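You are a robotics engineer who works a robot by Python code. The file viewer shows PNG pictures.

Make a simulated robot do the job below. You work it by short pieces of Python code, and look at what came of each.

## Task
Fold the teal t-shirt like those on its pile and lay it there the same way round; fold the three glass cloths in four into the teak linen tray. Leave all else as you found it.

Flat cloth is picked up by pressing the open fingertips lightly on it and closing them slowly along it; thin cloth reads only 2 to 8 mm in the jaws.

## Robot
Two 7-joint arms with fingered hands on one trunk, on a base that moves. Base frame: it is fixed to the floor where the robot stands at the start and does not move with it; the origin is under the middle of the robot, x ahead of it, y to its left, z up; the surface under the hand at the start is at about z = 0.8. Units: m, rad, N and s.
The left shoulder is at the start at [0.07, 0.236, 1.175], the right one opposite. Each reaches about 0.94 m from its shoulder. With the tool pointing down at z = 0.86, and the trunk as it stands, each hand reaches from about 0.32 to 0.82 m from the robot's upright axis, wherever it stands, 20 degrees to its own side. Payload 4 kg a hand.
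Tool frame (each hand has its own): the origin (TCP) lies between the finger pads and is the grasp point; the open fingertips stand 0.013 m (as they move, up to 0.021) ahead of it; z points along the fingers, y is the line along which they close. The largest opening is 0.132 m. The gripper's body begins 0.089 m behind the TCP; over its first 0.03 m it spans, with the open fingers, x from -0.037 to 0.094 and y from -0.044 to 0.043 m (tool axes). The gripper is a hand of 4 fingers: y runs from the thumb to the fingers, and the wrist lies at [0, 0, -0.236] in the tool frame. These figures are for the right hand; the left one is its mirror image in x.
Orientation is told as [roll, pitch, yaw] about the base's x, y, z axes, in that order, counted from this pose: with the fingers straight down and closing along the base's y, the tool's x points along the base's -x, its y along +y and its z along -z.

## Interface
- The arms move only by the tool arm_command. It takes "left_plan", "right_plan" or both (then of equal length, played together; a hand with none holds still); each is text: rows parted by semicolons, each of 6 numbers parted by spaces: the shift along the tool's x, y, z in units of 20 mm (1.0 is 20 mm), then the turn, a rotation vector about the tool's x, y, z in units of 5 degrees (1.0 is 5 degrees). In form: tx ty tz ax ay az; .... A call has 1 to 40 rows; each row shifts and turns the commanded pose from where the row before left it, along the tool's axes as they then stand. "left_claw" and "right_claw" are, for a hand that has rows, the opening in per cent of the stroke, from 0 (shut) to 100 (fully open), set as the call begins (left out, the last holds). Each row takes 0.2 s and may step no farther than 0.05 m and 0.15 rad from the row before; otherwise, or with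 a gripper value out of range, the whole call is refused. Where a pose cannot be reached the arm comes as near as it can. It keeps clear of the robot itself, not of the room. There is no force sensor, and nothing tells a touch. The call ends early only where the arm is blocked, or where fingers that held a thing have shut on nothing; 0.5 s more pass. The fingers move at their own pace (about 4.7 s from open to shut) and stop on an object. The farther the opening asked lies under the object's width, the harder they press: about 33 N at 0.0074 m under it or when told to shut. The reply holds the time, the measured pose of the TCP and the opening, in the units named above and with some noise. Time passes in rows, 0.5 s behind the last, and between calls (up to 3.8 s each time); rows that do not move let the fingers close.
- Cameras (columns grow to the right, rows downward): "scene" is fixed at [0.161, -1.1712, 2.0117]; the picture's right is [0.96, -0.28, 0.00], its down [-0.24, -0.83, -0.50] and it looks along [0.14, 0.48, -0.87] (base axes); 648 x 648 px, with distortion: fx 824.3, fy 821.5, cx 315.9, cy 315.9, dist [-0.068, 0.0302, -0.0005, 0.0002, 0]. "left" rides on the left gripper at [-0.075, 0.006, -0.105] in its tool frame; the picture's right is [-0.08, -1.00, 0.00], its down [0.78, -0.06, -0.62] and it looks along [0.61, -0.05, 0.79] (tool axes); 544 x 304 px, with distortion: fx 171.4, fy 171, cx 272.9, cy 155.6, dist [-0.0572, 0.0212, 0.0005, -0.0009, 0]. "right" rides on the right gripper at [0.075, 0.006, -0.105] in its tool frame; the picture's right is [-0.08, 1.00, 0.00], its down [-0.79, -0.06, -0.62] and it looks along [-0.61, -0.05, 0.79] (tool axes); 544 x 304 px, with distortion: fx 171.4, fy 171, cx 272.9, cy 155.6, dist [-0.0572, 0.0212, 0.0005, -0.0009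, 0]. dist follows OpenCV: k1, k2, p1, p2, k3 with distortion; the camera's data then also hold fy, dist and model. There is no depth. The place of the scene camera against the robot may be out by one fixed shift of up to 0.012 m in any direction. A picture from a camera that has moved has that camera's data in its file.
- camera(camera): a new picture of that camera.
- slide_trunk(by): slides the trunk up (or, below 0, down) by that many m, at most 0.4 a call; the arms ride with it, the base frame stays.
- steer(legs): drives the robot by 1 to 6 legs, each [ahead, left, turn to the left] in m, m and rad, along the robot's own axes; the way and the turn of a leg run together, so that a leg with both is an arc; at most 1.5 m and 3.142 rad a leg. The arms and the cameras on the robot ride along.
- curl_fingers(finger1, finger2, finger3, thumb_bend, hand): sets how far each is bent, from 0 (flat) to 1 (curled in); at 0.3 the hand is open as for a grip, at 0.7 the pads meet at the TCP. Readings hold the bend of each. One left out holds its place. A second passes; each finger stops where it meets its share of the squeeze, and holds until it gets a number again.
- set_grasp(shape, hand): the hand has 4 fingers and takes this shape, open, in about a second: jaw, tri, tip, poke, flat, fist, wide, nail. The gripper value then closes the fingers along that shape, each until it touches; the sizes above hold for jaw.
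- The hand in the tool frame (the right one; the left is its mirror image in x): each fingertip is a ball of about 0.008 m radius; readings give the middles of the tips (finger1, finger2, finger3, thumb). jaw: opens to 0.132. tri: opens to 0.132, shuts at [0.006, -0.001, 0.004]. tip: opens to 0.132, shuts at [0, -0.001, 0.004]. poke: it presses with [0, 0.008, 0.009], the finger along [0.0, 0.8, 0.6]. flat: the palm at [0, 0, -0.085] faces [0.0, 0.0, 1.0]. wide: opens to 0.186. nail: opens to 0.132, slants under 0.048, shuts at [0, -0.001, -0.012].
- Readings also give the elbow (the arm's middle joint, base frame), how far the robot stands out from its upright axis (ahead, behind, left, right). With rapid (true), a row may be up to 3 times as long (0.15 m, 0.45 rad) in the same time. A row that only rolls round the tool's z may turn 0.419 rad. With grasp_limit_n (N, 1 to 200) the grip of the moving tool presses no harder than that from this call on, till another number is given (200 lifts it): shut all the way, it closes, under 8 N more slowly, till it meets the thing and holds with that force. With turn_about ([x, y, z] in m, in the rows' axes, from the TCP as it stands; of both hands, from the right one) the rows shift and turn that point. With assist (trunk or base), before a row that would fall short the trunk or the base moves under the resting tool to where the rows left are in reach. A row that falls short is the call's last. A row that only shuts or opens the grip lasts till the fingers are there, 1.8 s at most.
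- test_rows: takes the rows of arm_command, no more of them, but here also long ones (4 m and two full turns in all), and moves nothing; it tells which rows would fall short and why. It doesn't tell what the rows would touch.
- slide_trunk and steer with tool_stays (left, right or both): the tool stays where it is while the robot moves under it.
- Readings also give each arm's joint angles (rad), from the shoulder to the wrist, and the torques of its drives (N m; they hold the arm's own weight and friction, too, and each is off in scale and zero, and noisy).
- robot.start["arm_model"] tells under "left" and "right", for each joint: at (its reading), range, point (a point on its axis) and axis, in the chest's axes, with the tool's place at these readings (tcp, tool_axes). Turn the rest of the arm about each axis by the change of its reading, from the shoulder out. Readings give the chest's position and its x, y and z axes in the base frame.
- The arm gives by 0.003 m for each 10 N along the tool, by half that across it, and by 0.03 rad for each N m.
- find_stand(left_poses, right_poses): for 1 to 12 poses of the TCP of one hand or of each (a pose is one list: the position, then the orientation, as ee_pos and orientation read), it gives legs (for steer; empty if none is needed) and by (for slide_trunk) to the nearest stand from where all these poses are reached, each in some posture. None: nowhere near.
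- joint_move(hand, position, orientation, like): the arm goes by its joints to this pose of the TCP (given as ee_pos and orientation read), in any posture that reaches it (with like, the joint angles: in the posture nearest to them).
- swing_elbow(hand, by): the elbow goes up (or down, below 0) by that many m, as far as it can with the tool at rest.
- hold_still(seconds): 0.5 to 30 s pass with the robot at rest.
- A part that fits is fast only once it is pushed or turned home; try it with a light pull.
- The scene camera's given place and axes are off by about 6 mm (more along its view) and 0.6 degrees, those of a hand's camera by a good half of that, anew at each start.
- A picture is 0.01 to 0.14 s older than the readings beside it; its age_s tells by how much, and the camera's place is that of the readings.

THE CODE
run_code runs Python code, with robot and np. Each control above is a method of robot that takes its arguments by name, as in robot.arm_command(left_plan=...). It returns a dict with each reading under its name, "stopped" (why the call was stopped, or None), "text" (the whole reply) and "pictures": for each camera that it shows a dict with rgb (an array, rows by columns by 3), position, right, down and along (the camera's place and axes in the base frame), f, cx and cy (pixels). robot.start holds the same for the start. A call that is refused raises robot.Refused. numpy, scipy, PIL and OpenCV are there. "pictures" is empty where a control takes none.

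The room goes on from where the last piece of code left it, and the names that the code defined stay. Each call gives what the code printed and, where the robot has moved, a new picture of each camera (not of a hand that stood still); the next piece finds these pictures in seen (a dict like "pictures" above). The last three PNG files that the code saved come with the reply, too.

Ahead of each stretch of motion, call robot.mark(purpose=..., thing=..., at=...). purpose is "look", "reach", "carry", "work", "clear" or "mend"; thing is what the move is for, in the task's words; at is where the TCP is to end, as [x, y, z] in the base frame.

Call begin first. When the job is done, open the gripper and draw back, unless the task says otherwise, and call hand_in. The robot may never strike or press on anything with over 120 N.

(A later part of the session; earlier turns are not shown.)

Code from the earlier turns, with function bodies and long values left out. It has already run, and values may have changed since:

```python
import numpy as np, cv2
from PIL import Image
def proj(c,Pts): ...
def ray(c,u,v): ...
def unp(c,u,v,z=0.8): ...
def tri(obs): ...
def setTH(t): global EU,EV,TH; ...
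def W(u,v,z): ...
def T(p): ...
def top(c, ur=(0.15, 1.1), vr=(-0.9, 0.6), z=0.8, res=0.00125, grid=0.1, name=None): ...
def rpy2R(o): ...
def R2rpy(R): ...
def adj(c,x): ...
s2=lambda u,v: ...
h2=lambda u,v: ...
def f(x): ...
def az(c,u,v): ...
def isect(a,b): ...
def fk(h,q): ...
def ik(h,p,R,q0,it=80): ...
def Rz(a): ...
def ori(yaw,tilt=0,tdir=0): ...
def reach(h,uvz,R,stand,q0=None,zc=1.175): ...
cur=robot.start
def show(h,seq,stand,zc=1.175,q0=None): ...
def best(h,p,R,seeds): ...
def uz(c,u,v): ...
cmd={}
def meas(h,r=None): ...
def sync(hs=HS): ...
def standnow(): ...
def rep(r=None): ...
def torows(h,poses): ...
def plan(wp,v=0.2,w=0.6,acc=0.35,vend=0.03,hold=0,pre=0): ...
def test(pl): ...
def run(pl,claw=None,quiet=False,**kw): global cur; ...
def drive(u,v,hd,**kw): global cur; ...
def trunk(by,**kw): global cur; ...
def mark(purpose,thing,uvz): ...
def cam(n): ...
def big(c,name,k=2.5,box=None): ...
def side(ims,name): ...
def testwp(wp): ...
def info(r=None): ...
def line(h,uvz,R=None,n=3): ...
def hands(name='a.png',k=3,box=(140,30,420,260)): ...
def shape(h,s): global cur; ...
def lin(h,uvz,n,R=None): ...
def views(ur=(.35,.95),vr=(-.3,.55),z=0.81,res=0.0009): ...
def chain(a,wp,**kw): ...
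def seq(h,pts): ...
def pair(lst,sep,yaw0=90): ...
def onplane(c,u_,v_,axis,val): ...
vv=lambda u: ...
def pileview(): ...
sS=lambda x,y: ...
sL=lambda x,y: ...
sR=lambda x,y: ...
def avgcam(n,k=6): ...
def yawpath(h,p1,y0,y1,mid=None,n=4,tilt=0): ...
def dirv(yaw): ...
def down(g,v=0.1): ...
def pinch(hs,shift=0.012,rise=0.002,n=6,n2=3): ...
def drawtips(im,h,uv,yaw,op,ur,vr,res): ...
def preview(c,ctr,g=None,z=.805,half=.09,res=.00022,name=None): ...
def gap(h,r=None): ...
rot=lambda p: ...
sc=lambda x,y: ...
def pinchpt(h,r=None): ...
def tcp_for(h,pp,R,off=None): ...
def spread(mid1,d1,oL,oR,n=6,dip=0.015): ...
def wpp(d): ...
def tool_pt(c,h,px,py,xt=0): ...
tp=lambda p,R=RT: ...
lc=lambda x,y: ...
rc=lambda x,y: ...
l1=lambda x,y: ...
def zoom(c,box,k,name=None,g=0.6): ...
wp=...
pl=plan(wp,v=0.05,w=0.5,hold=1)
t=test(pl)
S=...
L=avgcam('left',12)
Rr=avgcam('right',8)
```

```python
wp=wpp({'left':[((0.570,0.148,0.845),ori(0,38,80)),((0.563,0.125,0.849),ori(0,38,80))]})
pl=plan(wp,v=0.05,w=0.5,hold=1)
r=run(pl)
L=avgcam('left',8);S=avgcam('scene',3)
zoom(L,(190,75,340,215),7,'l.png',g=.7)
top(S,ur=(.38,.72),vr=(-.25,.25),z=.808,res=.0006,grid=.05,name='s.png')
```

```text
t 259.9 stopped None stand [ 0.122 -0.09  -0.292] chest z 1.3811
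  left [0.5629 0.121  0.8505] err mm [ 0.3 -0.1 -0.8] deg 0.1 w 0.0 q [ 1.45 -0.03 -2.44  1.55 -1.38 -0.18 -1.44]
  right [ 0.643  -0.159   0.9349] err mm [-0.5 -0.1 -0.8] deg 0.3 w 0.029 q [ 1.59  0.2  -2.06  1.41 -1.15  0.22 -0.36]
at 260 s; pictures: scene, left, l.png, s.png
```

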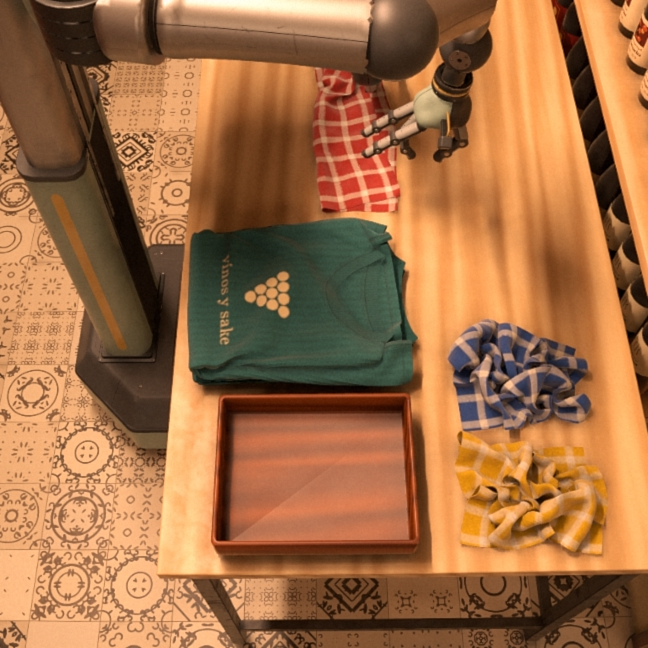

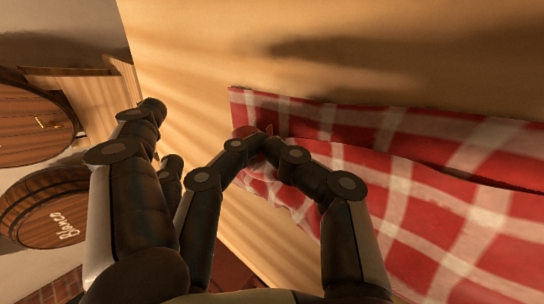

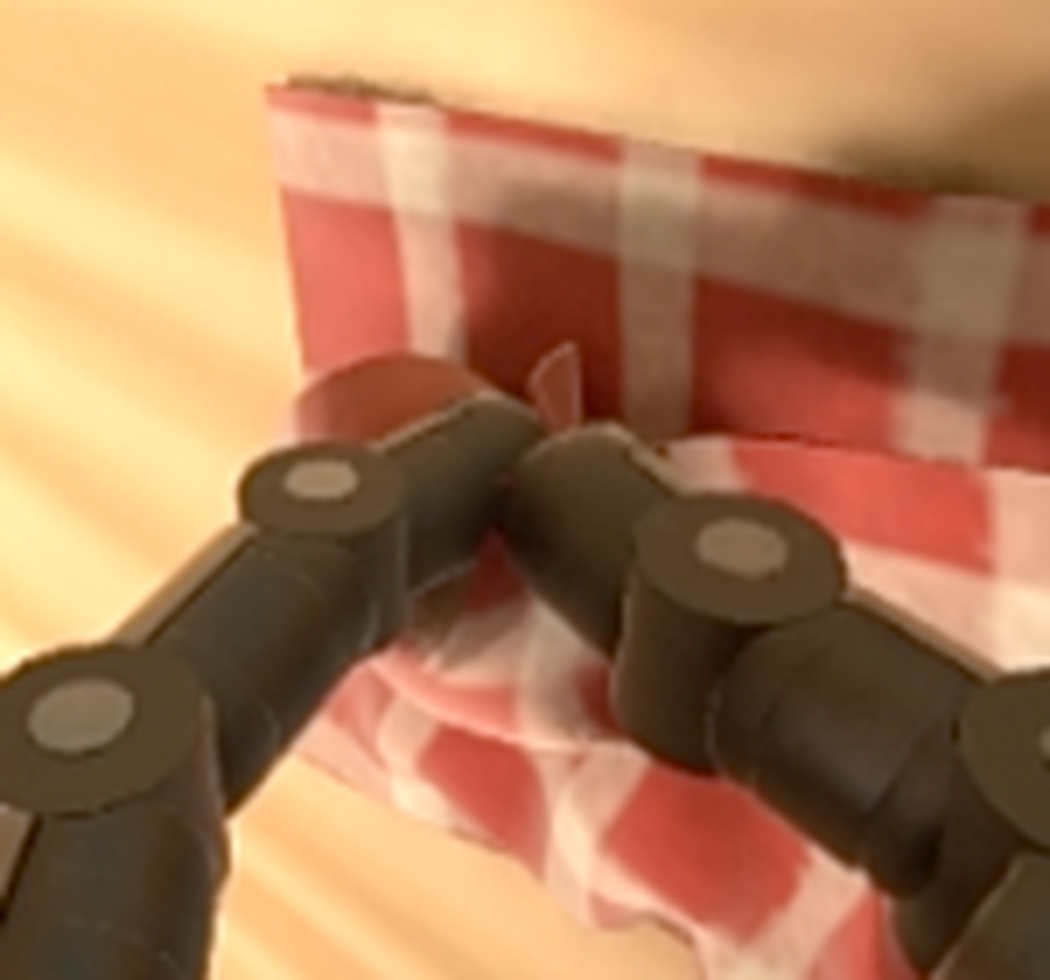

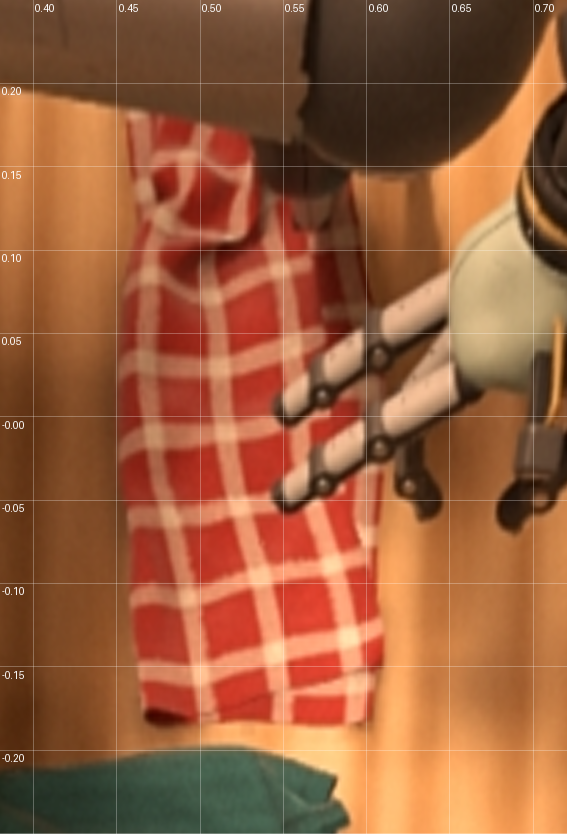

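```python
wp=wpp({'left':[((0.570,0.158,0.845),ori(0,15,80))]})
r=run(plan(wp,v=0.06,w=0.5))
p=T(cmd['left'][0])
mark('clear','red glass cloth',tuple(p+[0.02,0.01,0.05]))
r=run(plan({'left':[(tuple(p+[0.02,0.01,0.05]),ori(0,0,80))]},v=0.06,pre=4),claw={'left':0.04})
L=avgcam('left',8);S=avgcam('scene',3)
zoom(L,(190,65,370,205),6,'l.png',g=.7)
top(S,ur=(.38,.72),vr=(-.25,.25),z=.808,res=.0006,grid=.05,name='s.png')
```

```text
t 261.4 stopped None stand [ 0.122 -0.09  -0.292] chest z 1.3817
  left [0.5697 0.1537 0.8476] err mm [-0.  -0.3 -1.3] deg 0.3 w 0.0 q [ 1.49  0.49 -2.26  1.77 -1.11 -0.33 -1.84]
  right [ 0.6429 -0.1581  0.9351] err mm [-0.6  0.8 -0.6] deg 0.4 w 0.029 q [ 1.59  0.2  -2.06  1.4  -1.15  0.22 -0.36]
t 264.2 stopped None stand [ 0.122 -0.09  -0.292] chest z 1.3811
  left [0.5893 0.1645 0.8981] err mm [-0.5  0.4 -0.8] deg 0.4 w 0.042 q [ 1.56  0.78 -2.13  1.84 -1.02 -0.15 -2.12]
  right [ 0.6429 -0.1577  0.9353] err mm [-0.6  1.2 -0.4] deg 0.4 w 0.029 q [ 1.59  0.2  -2.06  1.4  -1.15  0.22 -0.36]
at 264 s; pictures: scene, left, l.png, s.png
```

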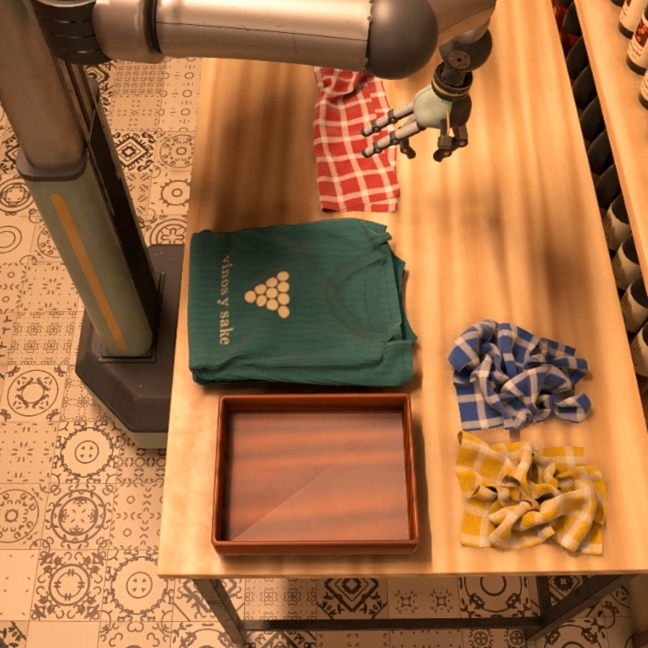

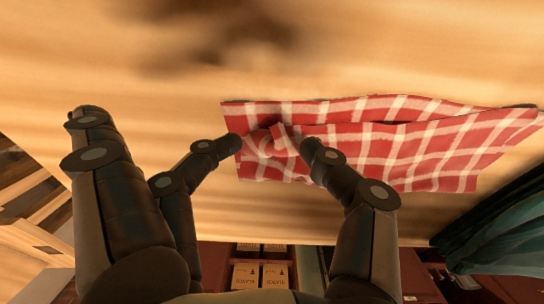

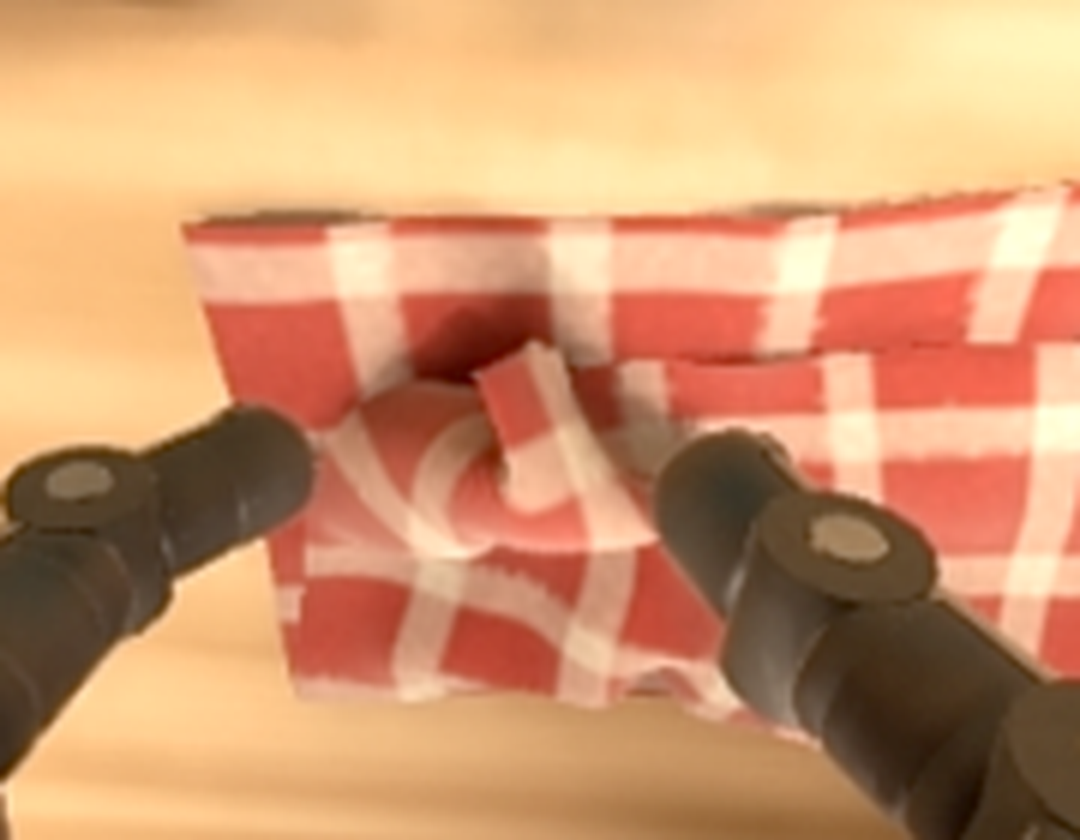

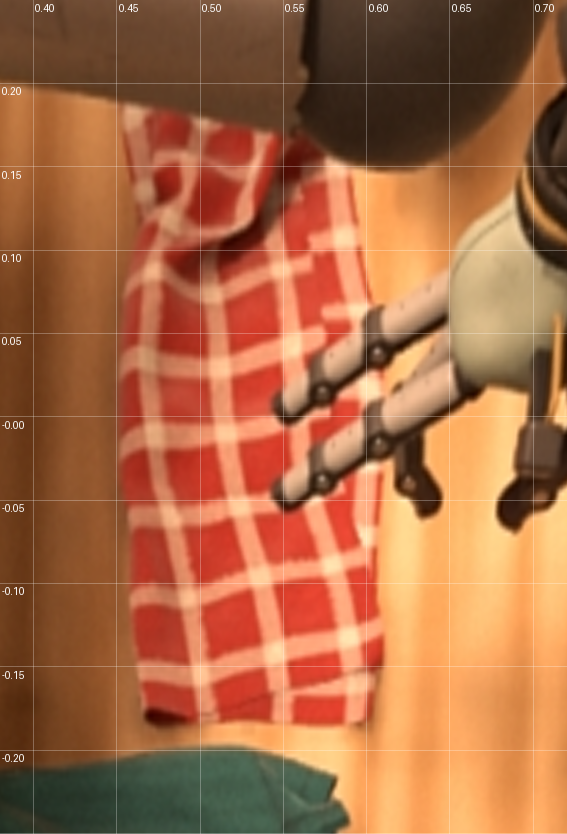

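```python
Rr=avgcam('right',8);S=avgcam('scene',6)
a=preview(Rr,(0.56,-0.13),((0.576,-0.127),90,0.04),z=0.811,res=.00028);b=preview(S,(0.56,-0.13),None,z=0.811,res=.00028)
side([a,b],'a.png');zoom(Rr,(270,45,400,170),7,'r.png',g=.7)
```

```text
at 264 s; pictures: a.png, r.png
```

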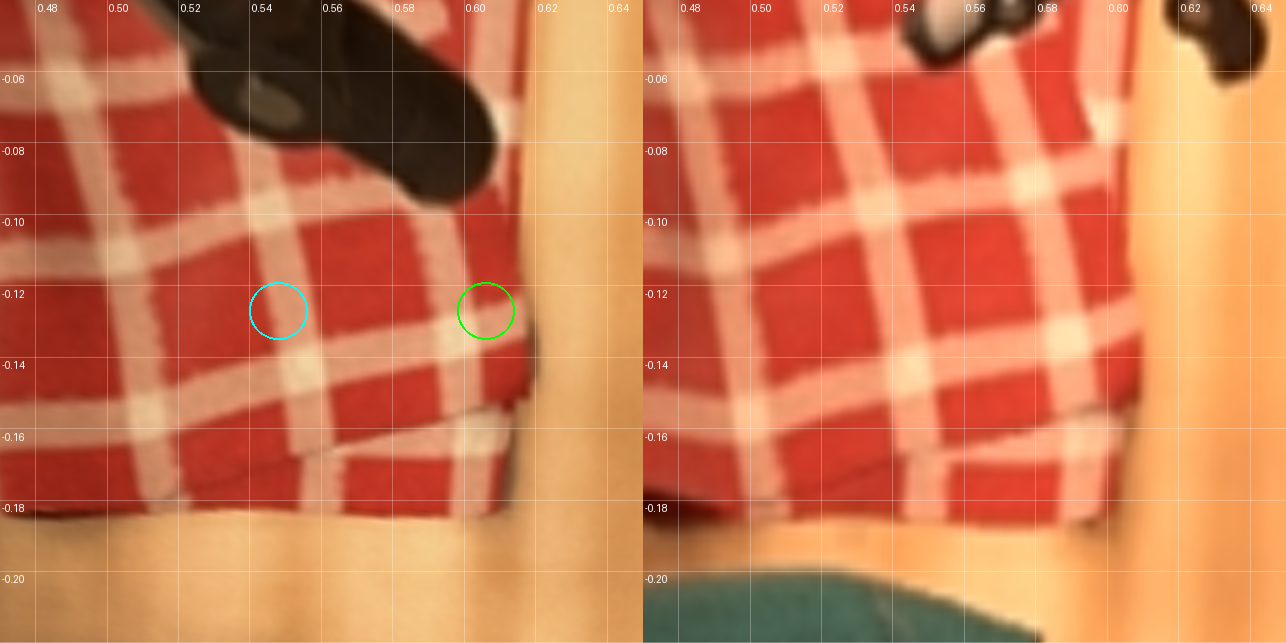

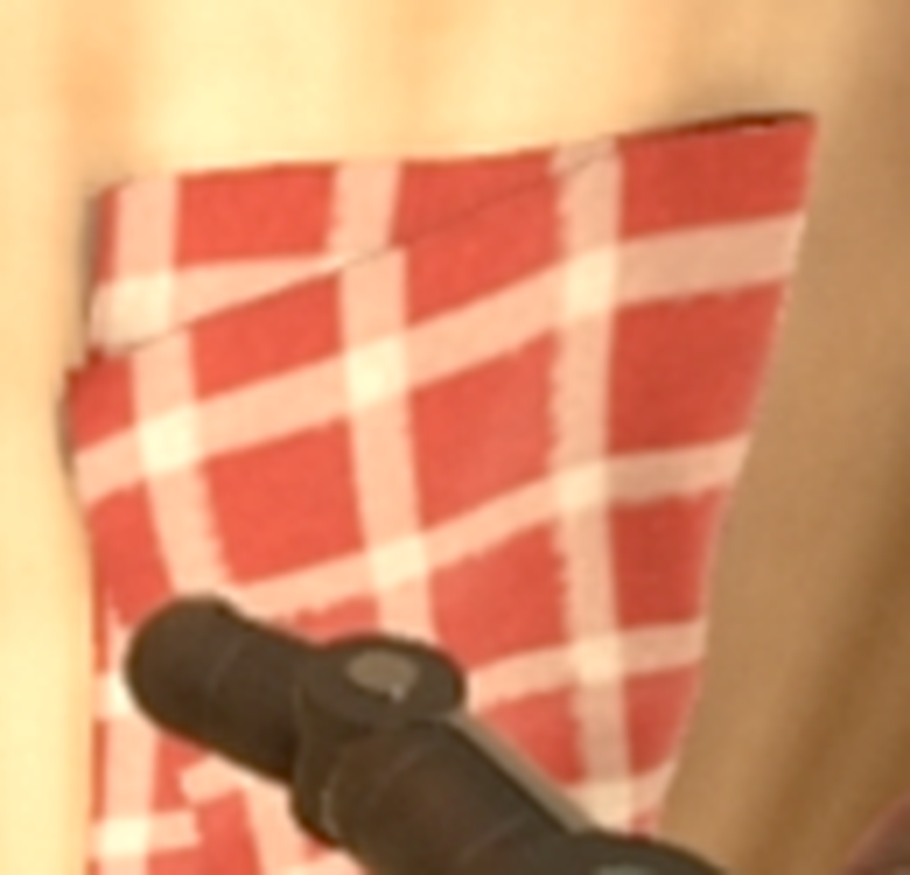

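```python
Rp=ori(102,2,192)
mark('mend','red glass cloth',(0.579,-0.133,0.818))
pl=plan({'right':[((0.590,-0.137,0.86),ori(99,3,190)),((0.579,-0.133,0.833),Rp),((0.579,-0.133,0.8175),Rp)]},v=0.1,vend=0.012)
r=run(pl,claw={'right':0.04})
Ra=cam('right');print(np.array(cur['right_fingertips']),cur['right_joint torques'])
zoom(Ra,(190,70,370,220),5,'r.png',g=.8)
```

```text
t 266.4 stopped None stand [ 0.122 -0.09  -0.292] chest z 1.3813
  left [0.5891 0.1639 0.8981] err mm [-0.6 -0.1 -0.8] deg 0.3 w 0.042 q [ 1.56  0.78 -2.13  1.83 -1.02 -0.15 -2.12]
  right [ 0.5795 -0.1322  0.8197] err mm [0.5 0.8 2.2] deg 0.5 w 0.0408 q [ 1.39  0.15 -2.16  1.48 -0.96 -0.11 -0.43]
[[ 2.290e-02  1.031e-01 -1.280e-02]
 [-1.000e-04  2.860e-02  4.600e-03]
 [-2.250e-02  1.027e-01 -1.180e-02]
 [-4.000e-04 -2.840e-02  2.700e-03]] [13.02, -2.16, 4.61, -0.25, 0.02, 0.2, -0.29]
at 266 s; pictures: scene, right, r.png
```

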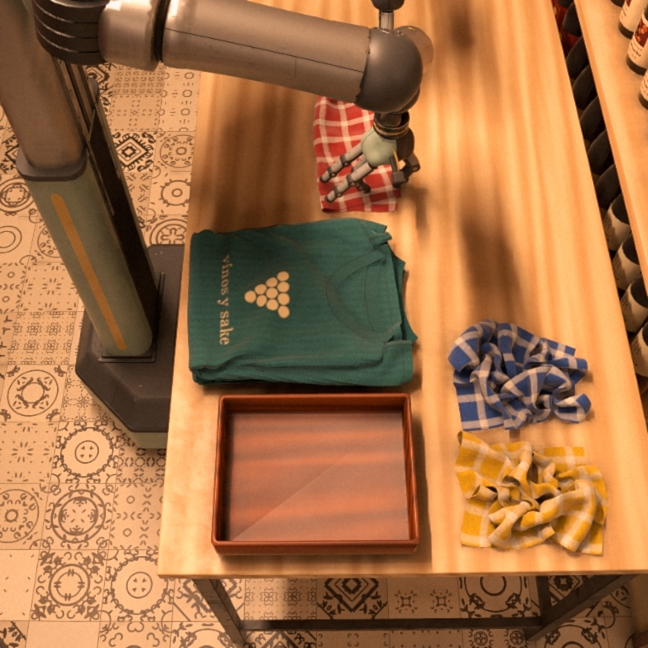

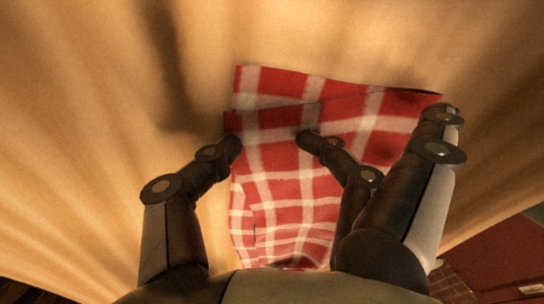

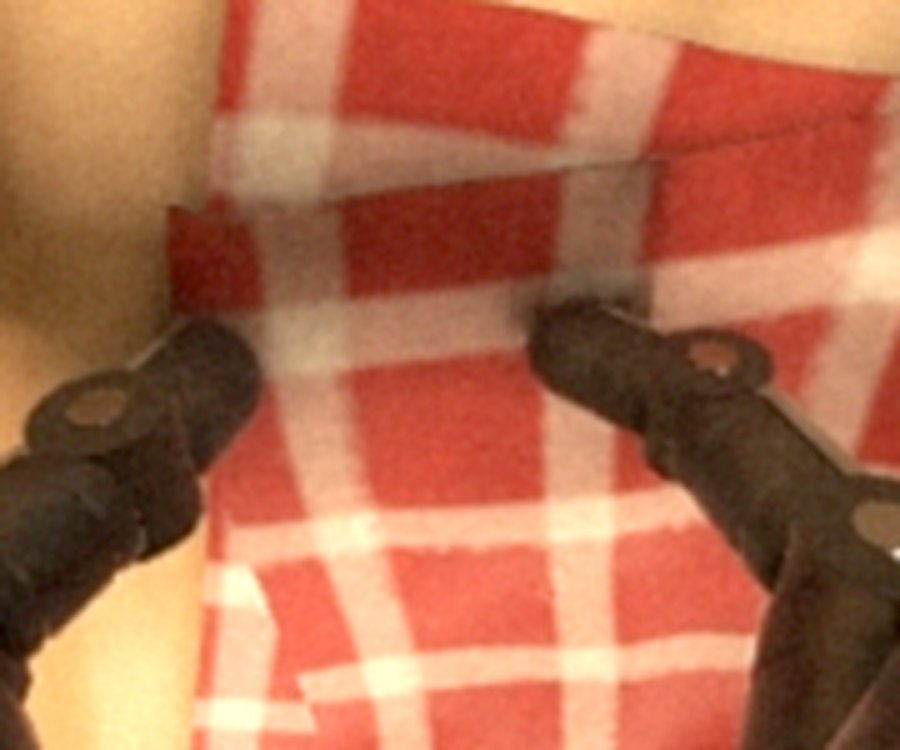

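```python
r=run({'right':seq('right',[((0.579,-0.133,0.8182),4)])},claw={'right':0.016},grasp_limit_n=12)
Ra=avgcam('right',3);print(cur['right_bend'],gap('right'))
zoom(Ra,(190,50,370,200),5,'r.png',g=.8)
```

```text
t 268.5 stopped None stand [ 0.122 -0.09  -0.292] chest z 1.3812
  left [0.5894 0.1642 0.8979] err mm [-0.4  0.1 -1. ] deg 0.3 w 0.042 q [ 1.56  0.78 -2.13  1.83 -1.02 -0.15 -2.12]
  right [ 0.5793 -0.1316  0.8185] err mm [0.3 1.4 0.3] deg 0.3 w 0.01 q [ 1.39  0.15 -2.16  1.48 -0.96 -0.1  -0.43]
[0.13, 0.7, 0.13, 0.67] 0.022173407496368258
at 269 s; pictures: scene, right, r.png
```

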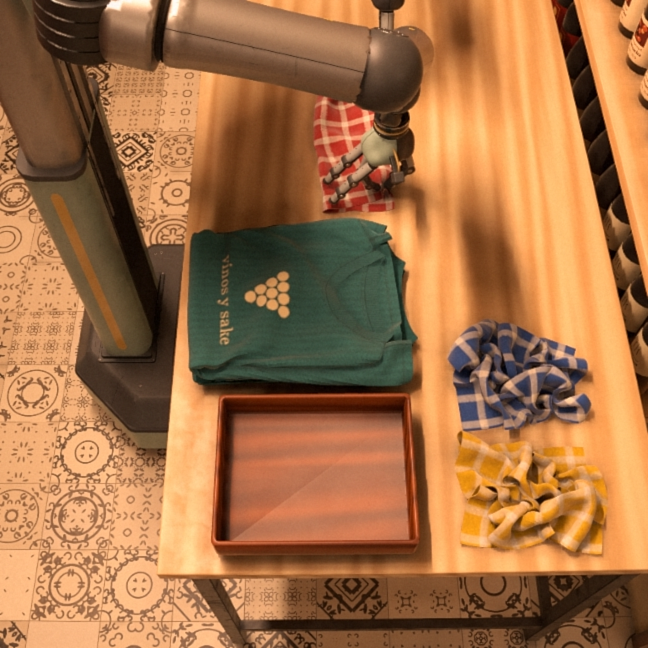

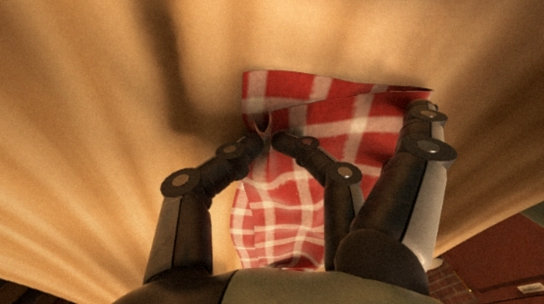

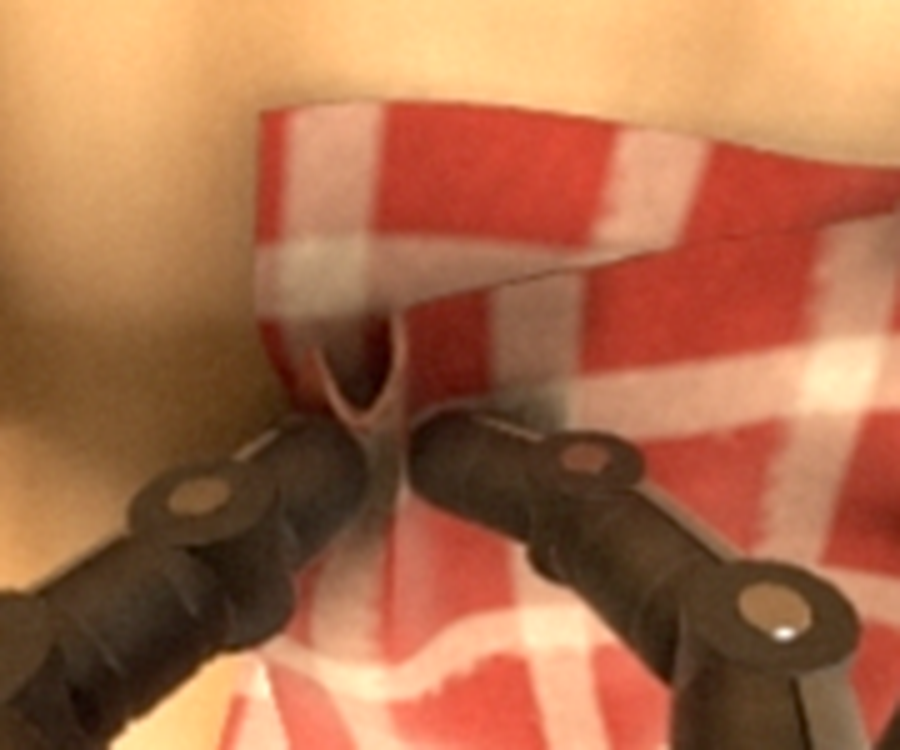

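```python
r=run({'right':[cmd['right']]*3},claw={'right':0},grasp_limit_n=12)
print(cur['right_bend'],gap('right'))
r=run(plan({'right':[((0.579,-0.128,0.85),Rp)]},v=0.06))
Ra=cam('right');zoom(Ra,(190,50,370,200),5,'r.png',g=.8)
```

```text
t 270.0 stopped None stand [ 0.122 -0.09  -0.292] chest z 1.3812
  left [0.5895 0.1642 0.8979] err mm [-0.3  0.2 -1. ] deg 0.3 w 0.042 q [ 1.56  0.78 -2.13  1.84 -1.02 -0.15 -2.12]
  right [ 0.5793 -0.1316  0.8184] err mm [0.3 1.4 0.2] deg 0.3 w 0.0075 q [ 1.39  0.15 -2.16  1.48 -0.96 -0.1  -0.43]
[0.24, 0.71, 0.15, 0.68] 0.018598387026836496
t 271.3 stopped None stand [ 0.122 -0.09  -0.292] chest z 1.3817
  left [0.5896 0.1641 0.8979] err mm [-0.2  0.1 -1. ] deg 0.3 w 0.042 q [ 1.56  0.78 -2.13  1.83 -1.02 -0.15 -2.12]
  right [ 0.579  -0.1274  0.8494] err mm [-0.   0.6 -0.6] deg 0.3 w 0.0065 q [ 1.45  0.15 -2.14  1.55 -1.   -0.08 -0.38]
at 271 s; pictures: scene, right, r.png
```

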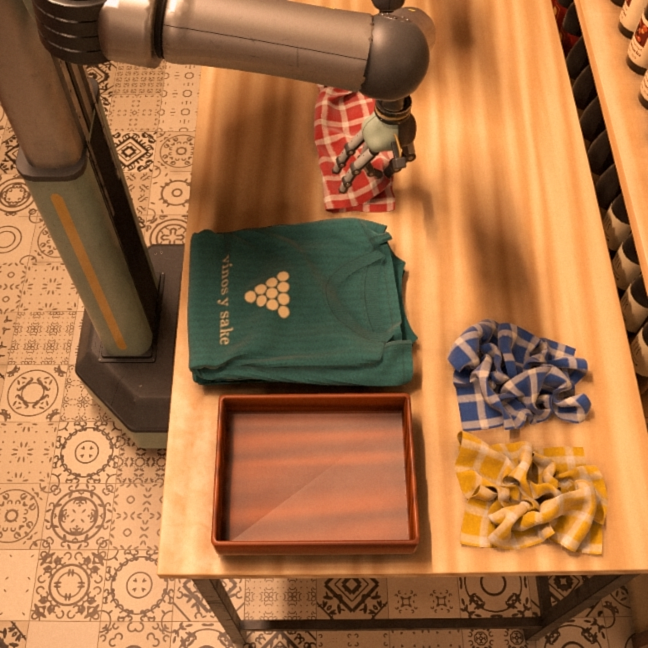

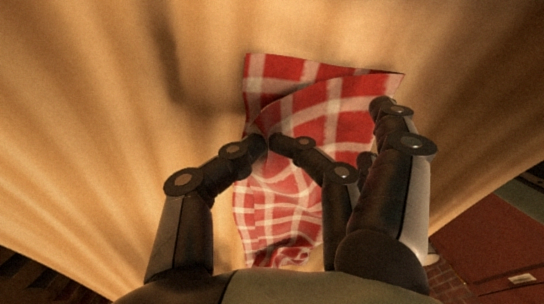

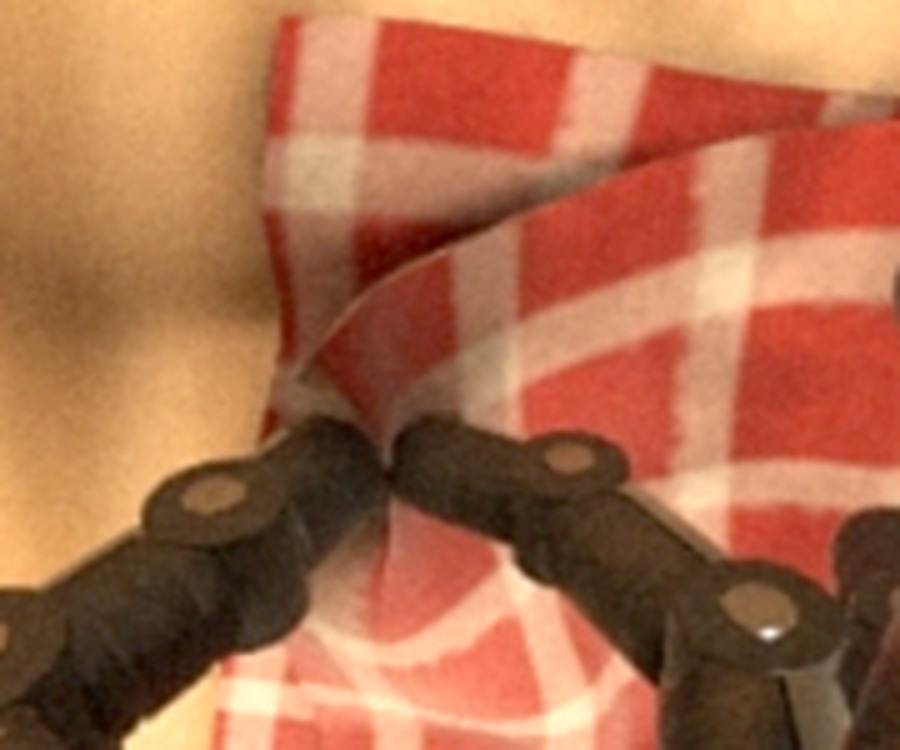

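```python
mark('mend','red glass cloth',(0.60,-0.06,1.32))
wp={'right':[((0.575,-0.10,0.95),ori(100)),((0.58,-0.07,1.10),ori(96)),((0.59,-0.06,1.22),ori(92)),((0.60,-0.06,1.32),ori(90))],
    'left':[((0.60,0.19,0.95),ori(20,15,270)),((0.60,0.20,0.98),ori(45,35,270)),((0.60,0.18,1.0),ori(70,52,270)),((0.60,0.14,1.0),ori(90,65,270))]}
pl=plan(wp,v=0.16,w=0.6,hold=4)
t=test(pl);print(t['text'][:30])
if 'short' not in t['text']:
    r=run(pl)
    S=avgcam('scene',4);L=avgcam('left',4);Rr=avgcam('right',4)
    zoom(S,(320,0,520,190),5,'s.png',g=.9);zoom(L,(170,20,380,290),4,'l.png',g=.8);zoom(Rr,(190,20,370,200),4,'r.png',g=.8)
```

```text
23 rows: every row is in reach
left fingertips at the last pose, as now bent (base frame): [[0.522, 0.023, 0.983], [0.587, -0.02, 0.997], [0.518, 0.005, 1.024], [0.644, -0.034, 0.998]]
right fingertips at the last pose, as now bent (base frame): [[0.482, -0.216, 1.315], [0.556, -0.213, 1.315], [0.493, -0.171, 1.315], [0.574, -0.217, 1.317]]
every row is in reach
left fin
t 276.3 stopped None stand [ 0.122 -0.09  -0.292] chest z 1.3812
  left [0.6005 0.1414 0.999 ] err mm [ 0.5  1.4 -1. ] deg 0.6 w 0.0418 q [ 1.16  1.2  -1.74  1.59 -0.48  0.88 -0.99]
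  right [ 0.5993 -0.0575  1.3194] err mm [-0.7  2.5 -0.6] deg 0.4 w 0.0055 q [ 2.47  0.04 -1.99  1.58 -1.2   0.89 -0.06]
at 277 s; pictures: scene, right, left, s.png, l.png, r.png
```

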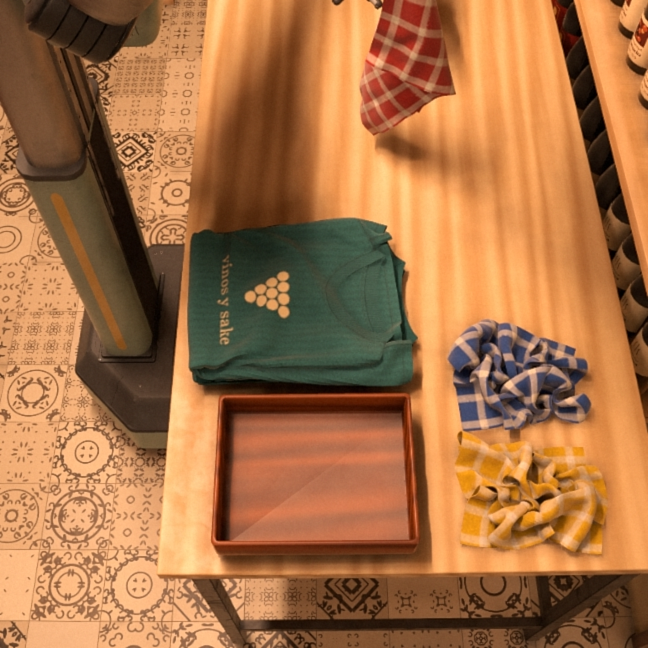

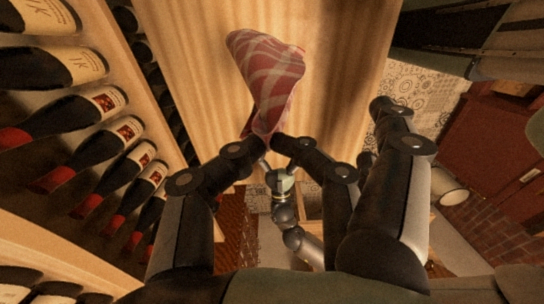

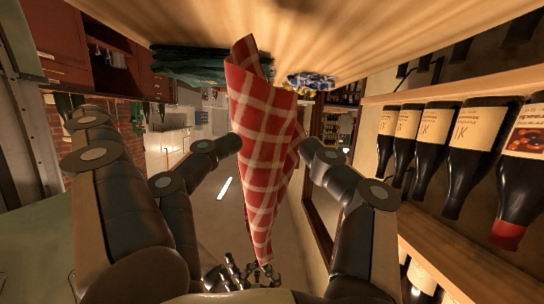

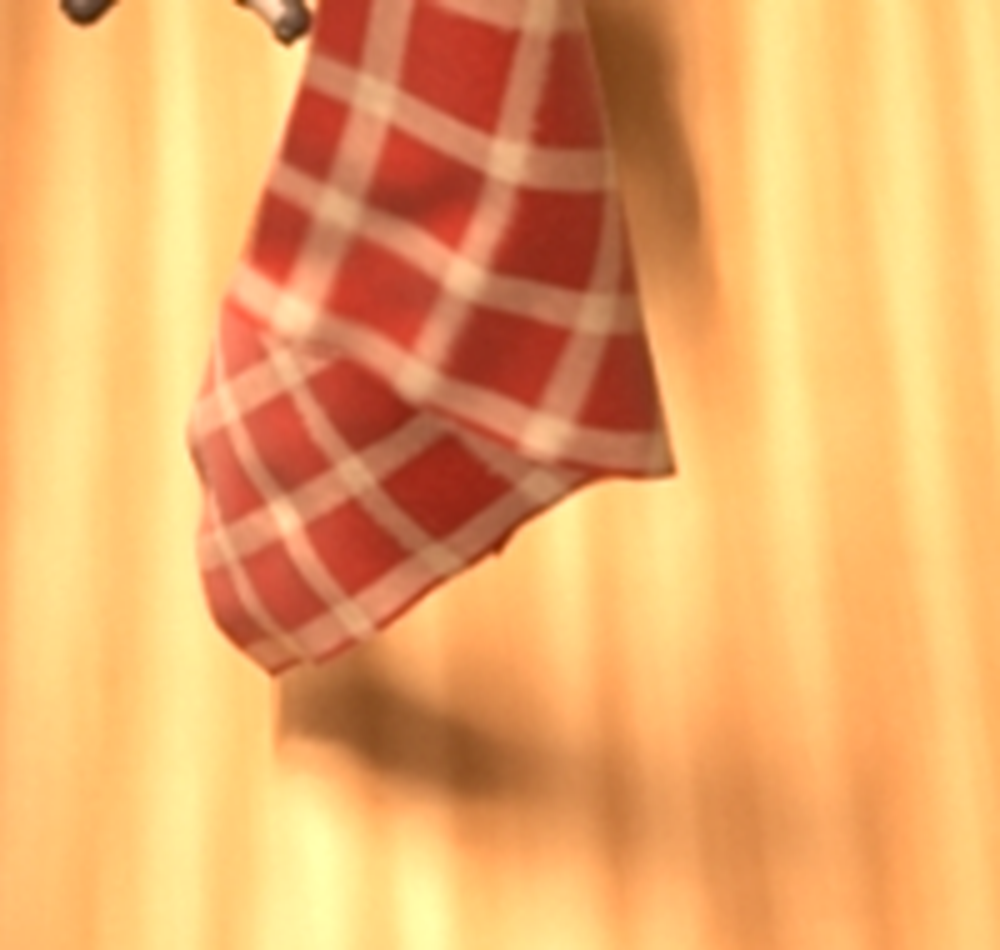

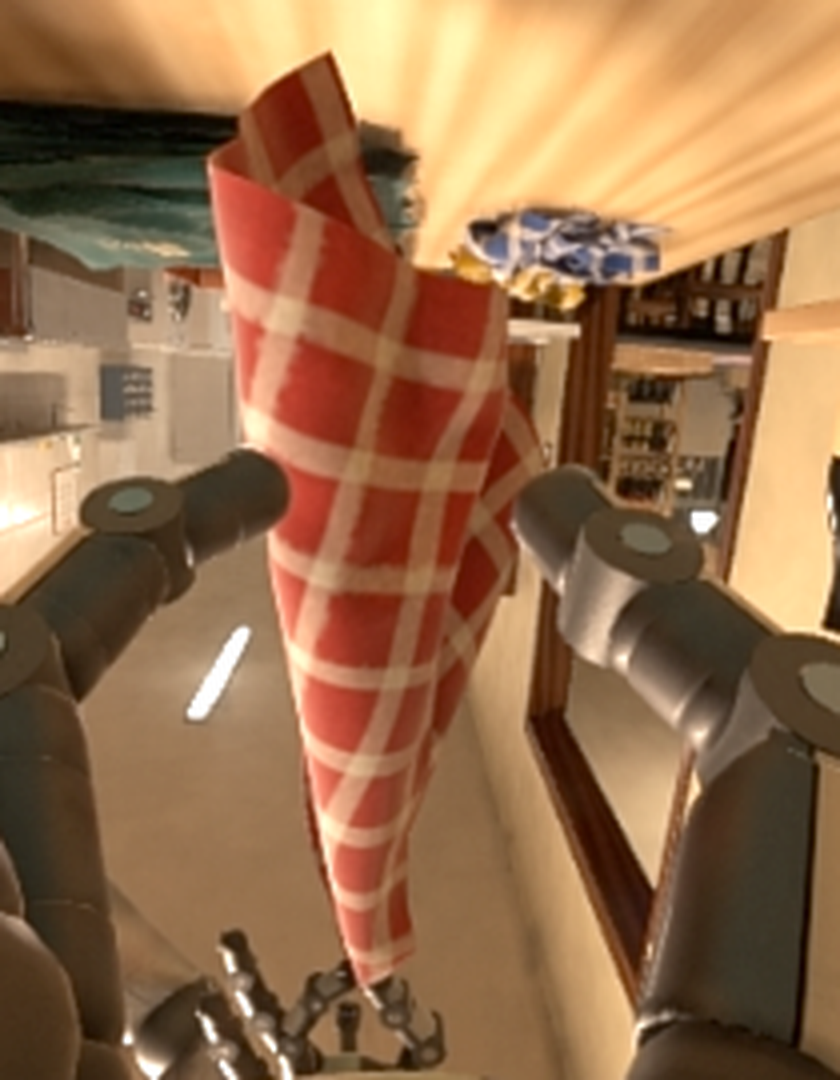

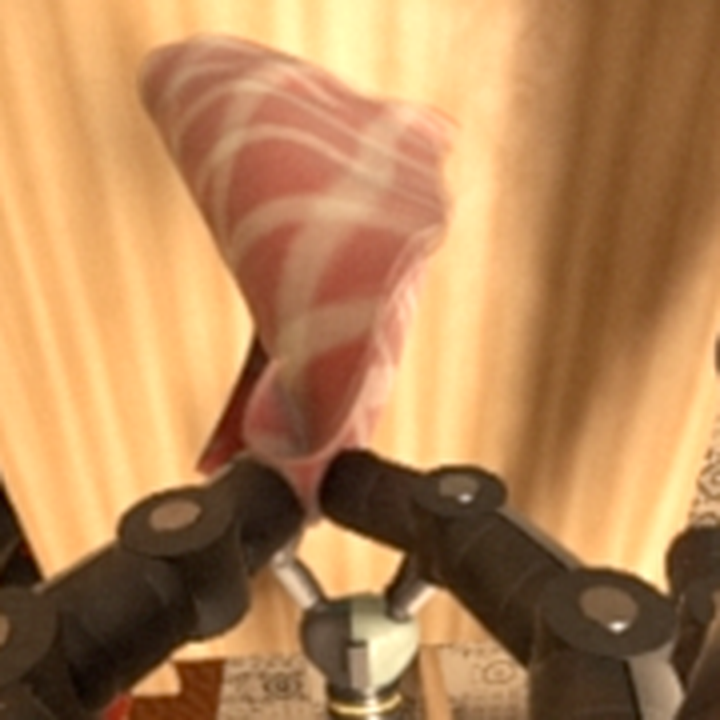

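```python
S=avgcam('scene',6);L=avgcam('left',8);Rr=avgcam('right',8)
zoom(L,(215,25,335,185),7,'l.png',g=.7);zoom(Rr,(215,20,320,160),7,'r.png',g=.7);zoom(L,(235,170,310,285),8,'l2.png',g=.7)
```

```text
at 283 s; pictures: l.png, r.png, l2.png
```

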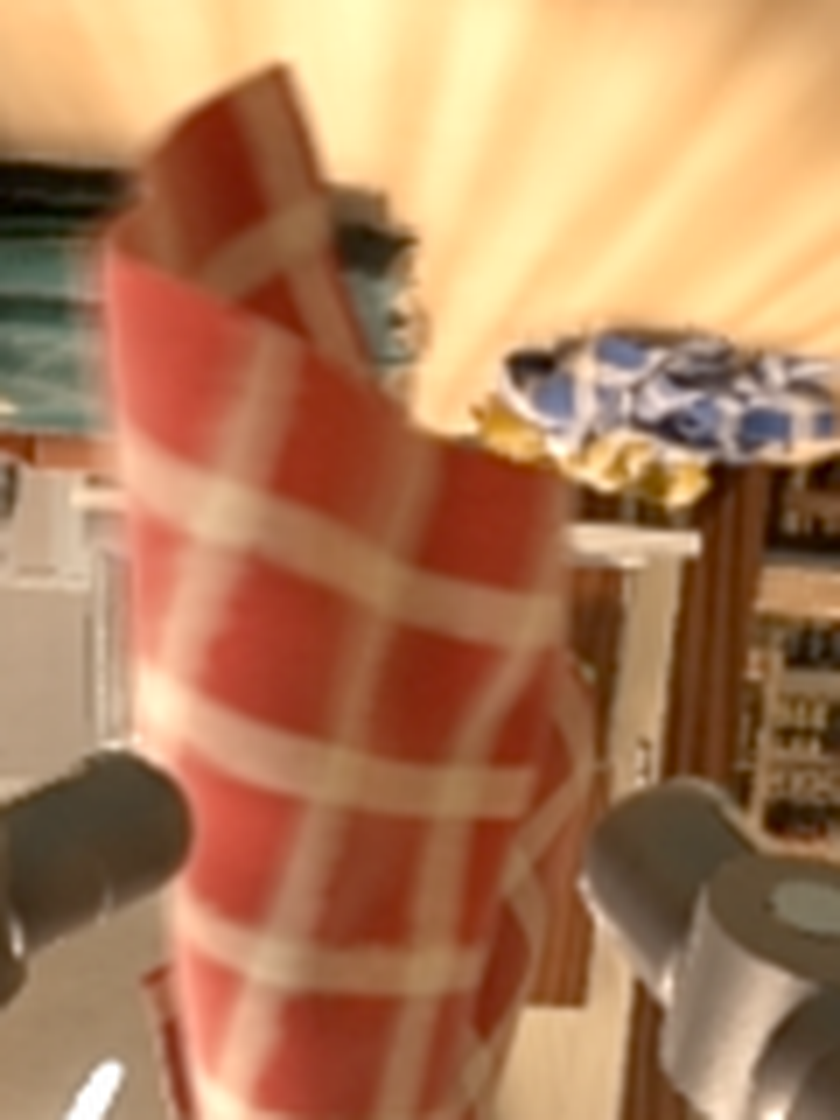

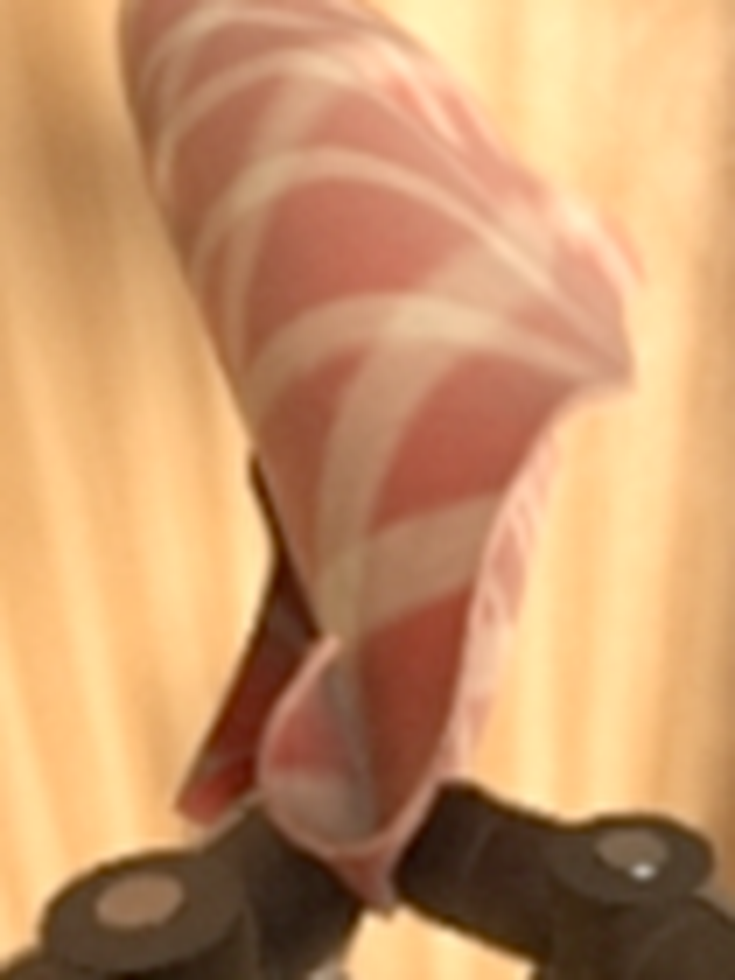

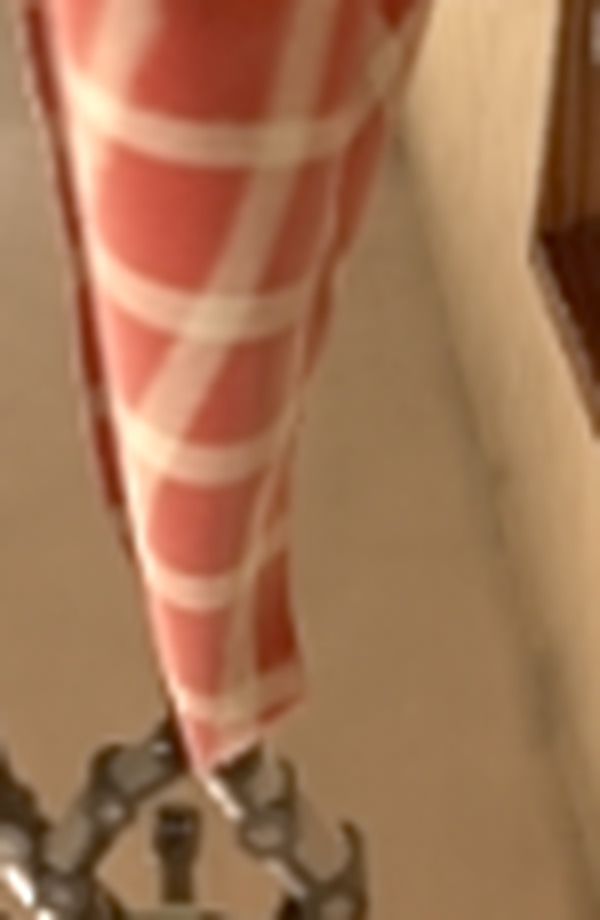

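```python
L=cam('left');Rr=cam('right');S=cam('scene')
side([zoom(L,(215,25,335,185),6,g=.7),zoom(Rr,(215,10,320,170),6,g=.7)],'a.png')
def epi(c1,q,c2,zs):
    return [(z,T(unp(c1,*q,z)).round(3),proj(c2,unp(c1,*q,z)[None])[0].round(1)) for z in zs]
for q in [(240.4,135.7),(251.4,85.7)]:
    for e in epi(Rr,q,L,(0.90,0.92,0.94,0.96,0.98)): print(q,e)
```

```text
(240.4, 135.7) (0.9, array([0.734, 0.176, 0.9  ]), array([634.9, -67.4]))
(240.4, 135.7) (0.92, array([0.729, 0.164, 0.92 ]), array([515.5,  28.2]))
(240.4, 135.7) (0.94, array([0.724, 0.152, 0.94 ]), array([463.5,  74.6]))
(240.4, 135.7) (0.96, array([0.718, 0.141, 0.96 ]), array([430.7, 106.3]))
(240.4, 135.7) (0.98, array([0.713, 0.129, 0.98 ]), array([406.1, 130.8]))
(251.4, 85.7) (0.9, array([0.669, 0.008, 0.9  ]), array([322.7,  64.6]))
(251.4, 85.7) (0.92, array([0.666, 0.002, 0.92 ]), array([318.2,  79.9]))
(251.4, 85.7) (0.94, array([ 0.664, -0.003,  0.94 ]), array([313.9,  94.3]))
(251.4, 85.7) (0.96, array([ 0.661, -0.008,  0.96 ]), array([309.8, 107.7]))
(251.4, 85.7) (0.98, array([ 0.658, -0.013,  0.98 ]), array([306. , 120.4]))
at 287 s; pictures: a.png
```

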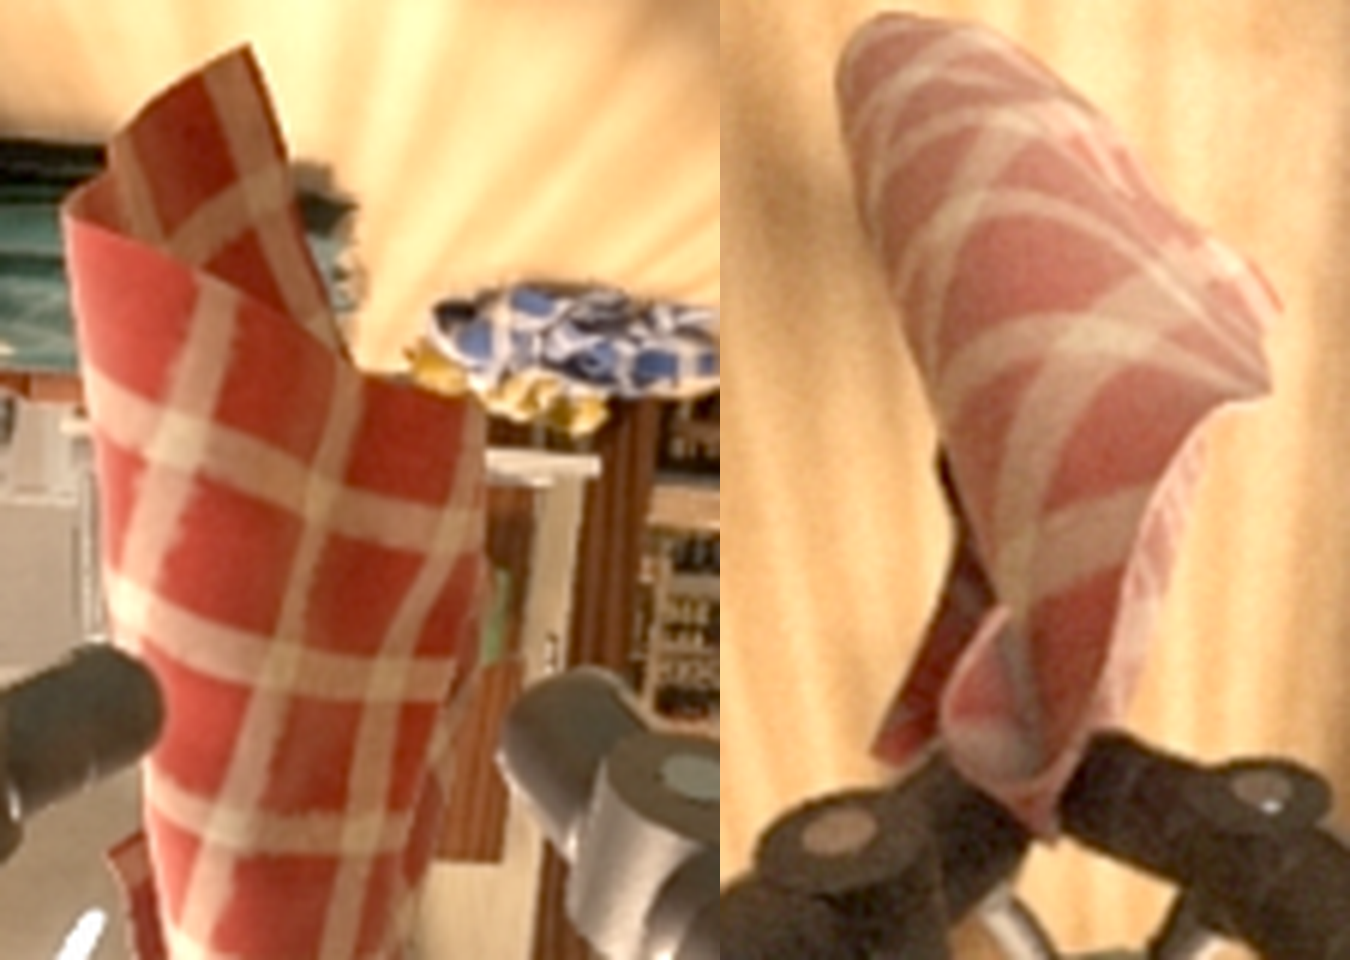

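```python
ims=[];Ls=[]
for i in range(4):
    L=cam('left');Ls.append(L);ims.append(zoom(L,(255,70,320,160),6,g=.7))
side(ims,'a.png')
S=avgcam('scene',4);zoom(S,(350,30,470,145),8,'s.png',g=.8)
for q in [(296,92),(292,97),(271,95),(249,78)]:
    print(q,[onplane(L,*q,1,v_).round(3) for v_ in (0.02,0,-0.02,-0.04)],[proj(S,W(*onplane(L,*q,1,v_))[None])[0].round() for v_ in (0.02,0,-0.02,-0.04)])
```

```text
(296, 92) [array([0.633, 0.02 , 0.942]), array([0.636, 0.   , 0.939]), array([ 0.639, -0.02 ,  0.936]), array([ 0.642, -0.04 ,  0.934])] [array([413.,  75.]), array([415.,  84.]), array([417.,  94.]), array([420., 103.])]
(292, 97) [array([0.628, 0.02 , 0.949]), array([0.63 , 0.   , 0.947]), array([ 0.633, -0.02 ,  0.945]), array([ 0.635, -0.04 ,  0.942])] [array([410.,  72.]), array([412.,  81.]), array([415.,  90.]), array([417.,  99.])]
(271, 95) [array([0.598, 0.02 , 0.948]), array([0.599, 0.   , 0.946]), array([ 0.599, -0.02 ,  0.944]), array([ 0.599, -0.04 ,  0.942])] [array([394.,  73.]), array([395.,  82.]), array([395.,  91.]), array([396., 100.])]
(249, 78) [array([0.567, 0.02 , 0.928]), array([0.565, 0.   , 0.924]), array([ 0.563, -0.02 ,  0.92 ]), array([ 0.56 , -0.04 ,  0.917])] [array([376.,  81.]), array([375.,  91.]), array([374., 100.]), array([373., 110.])]
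at 287 s; pictures: a.png, s.png
```

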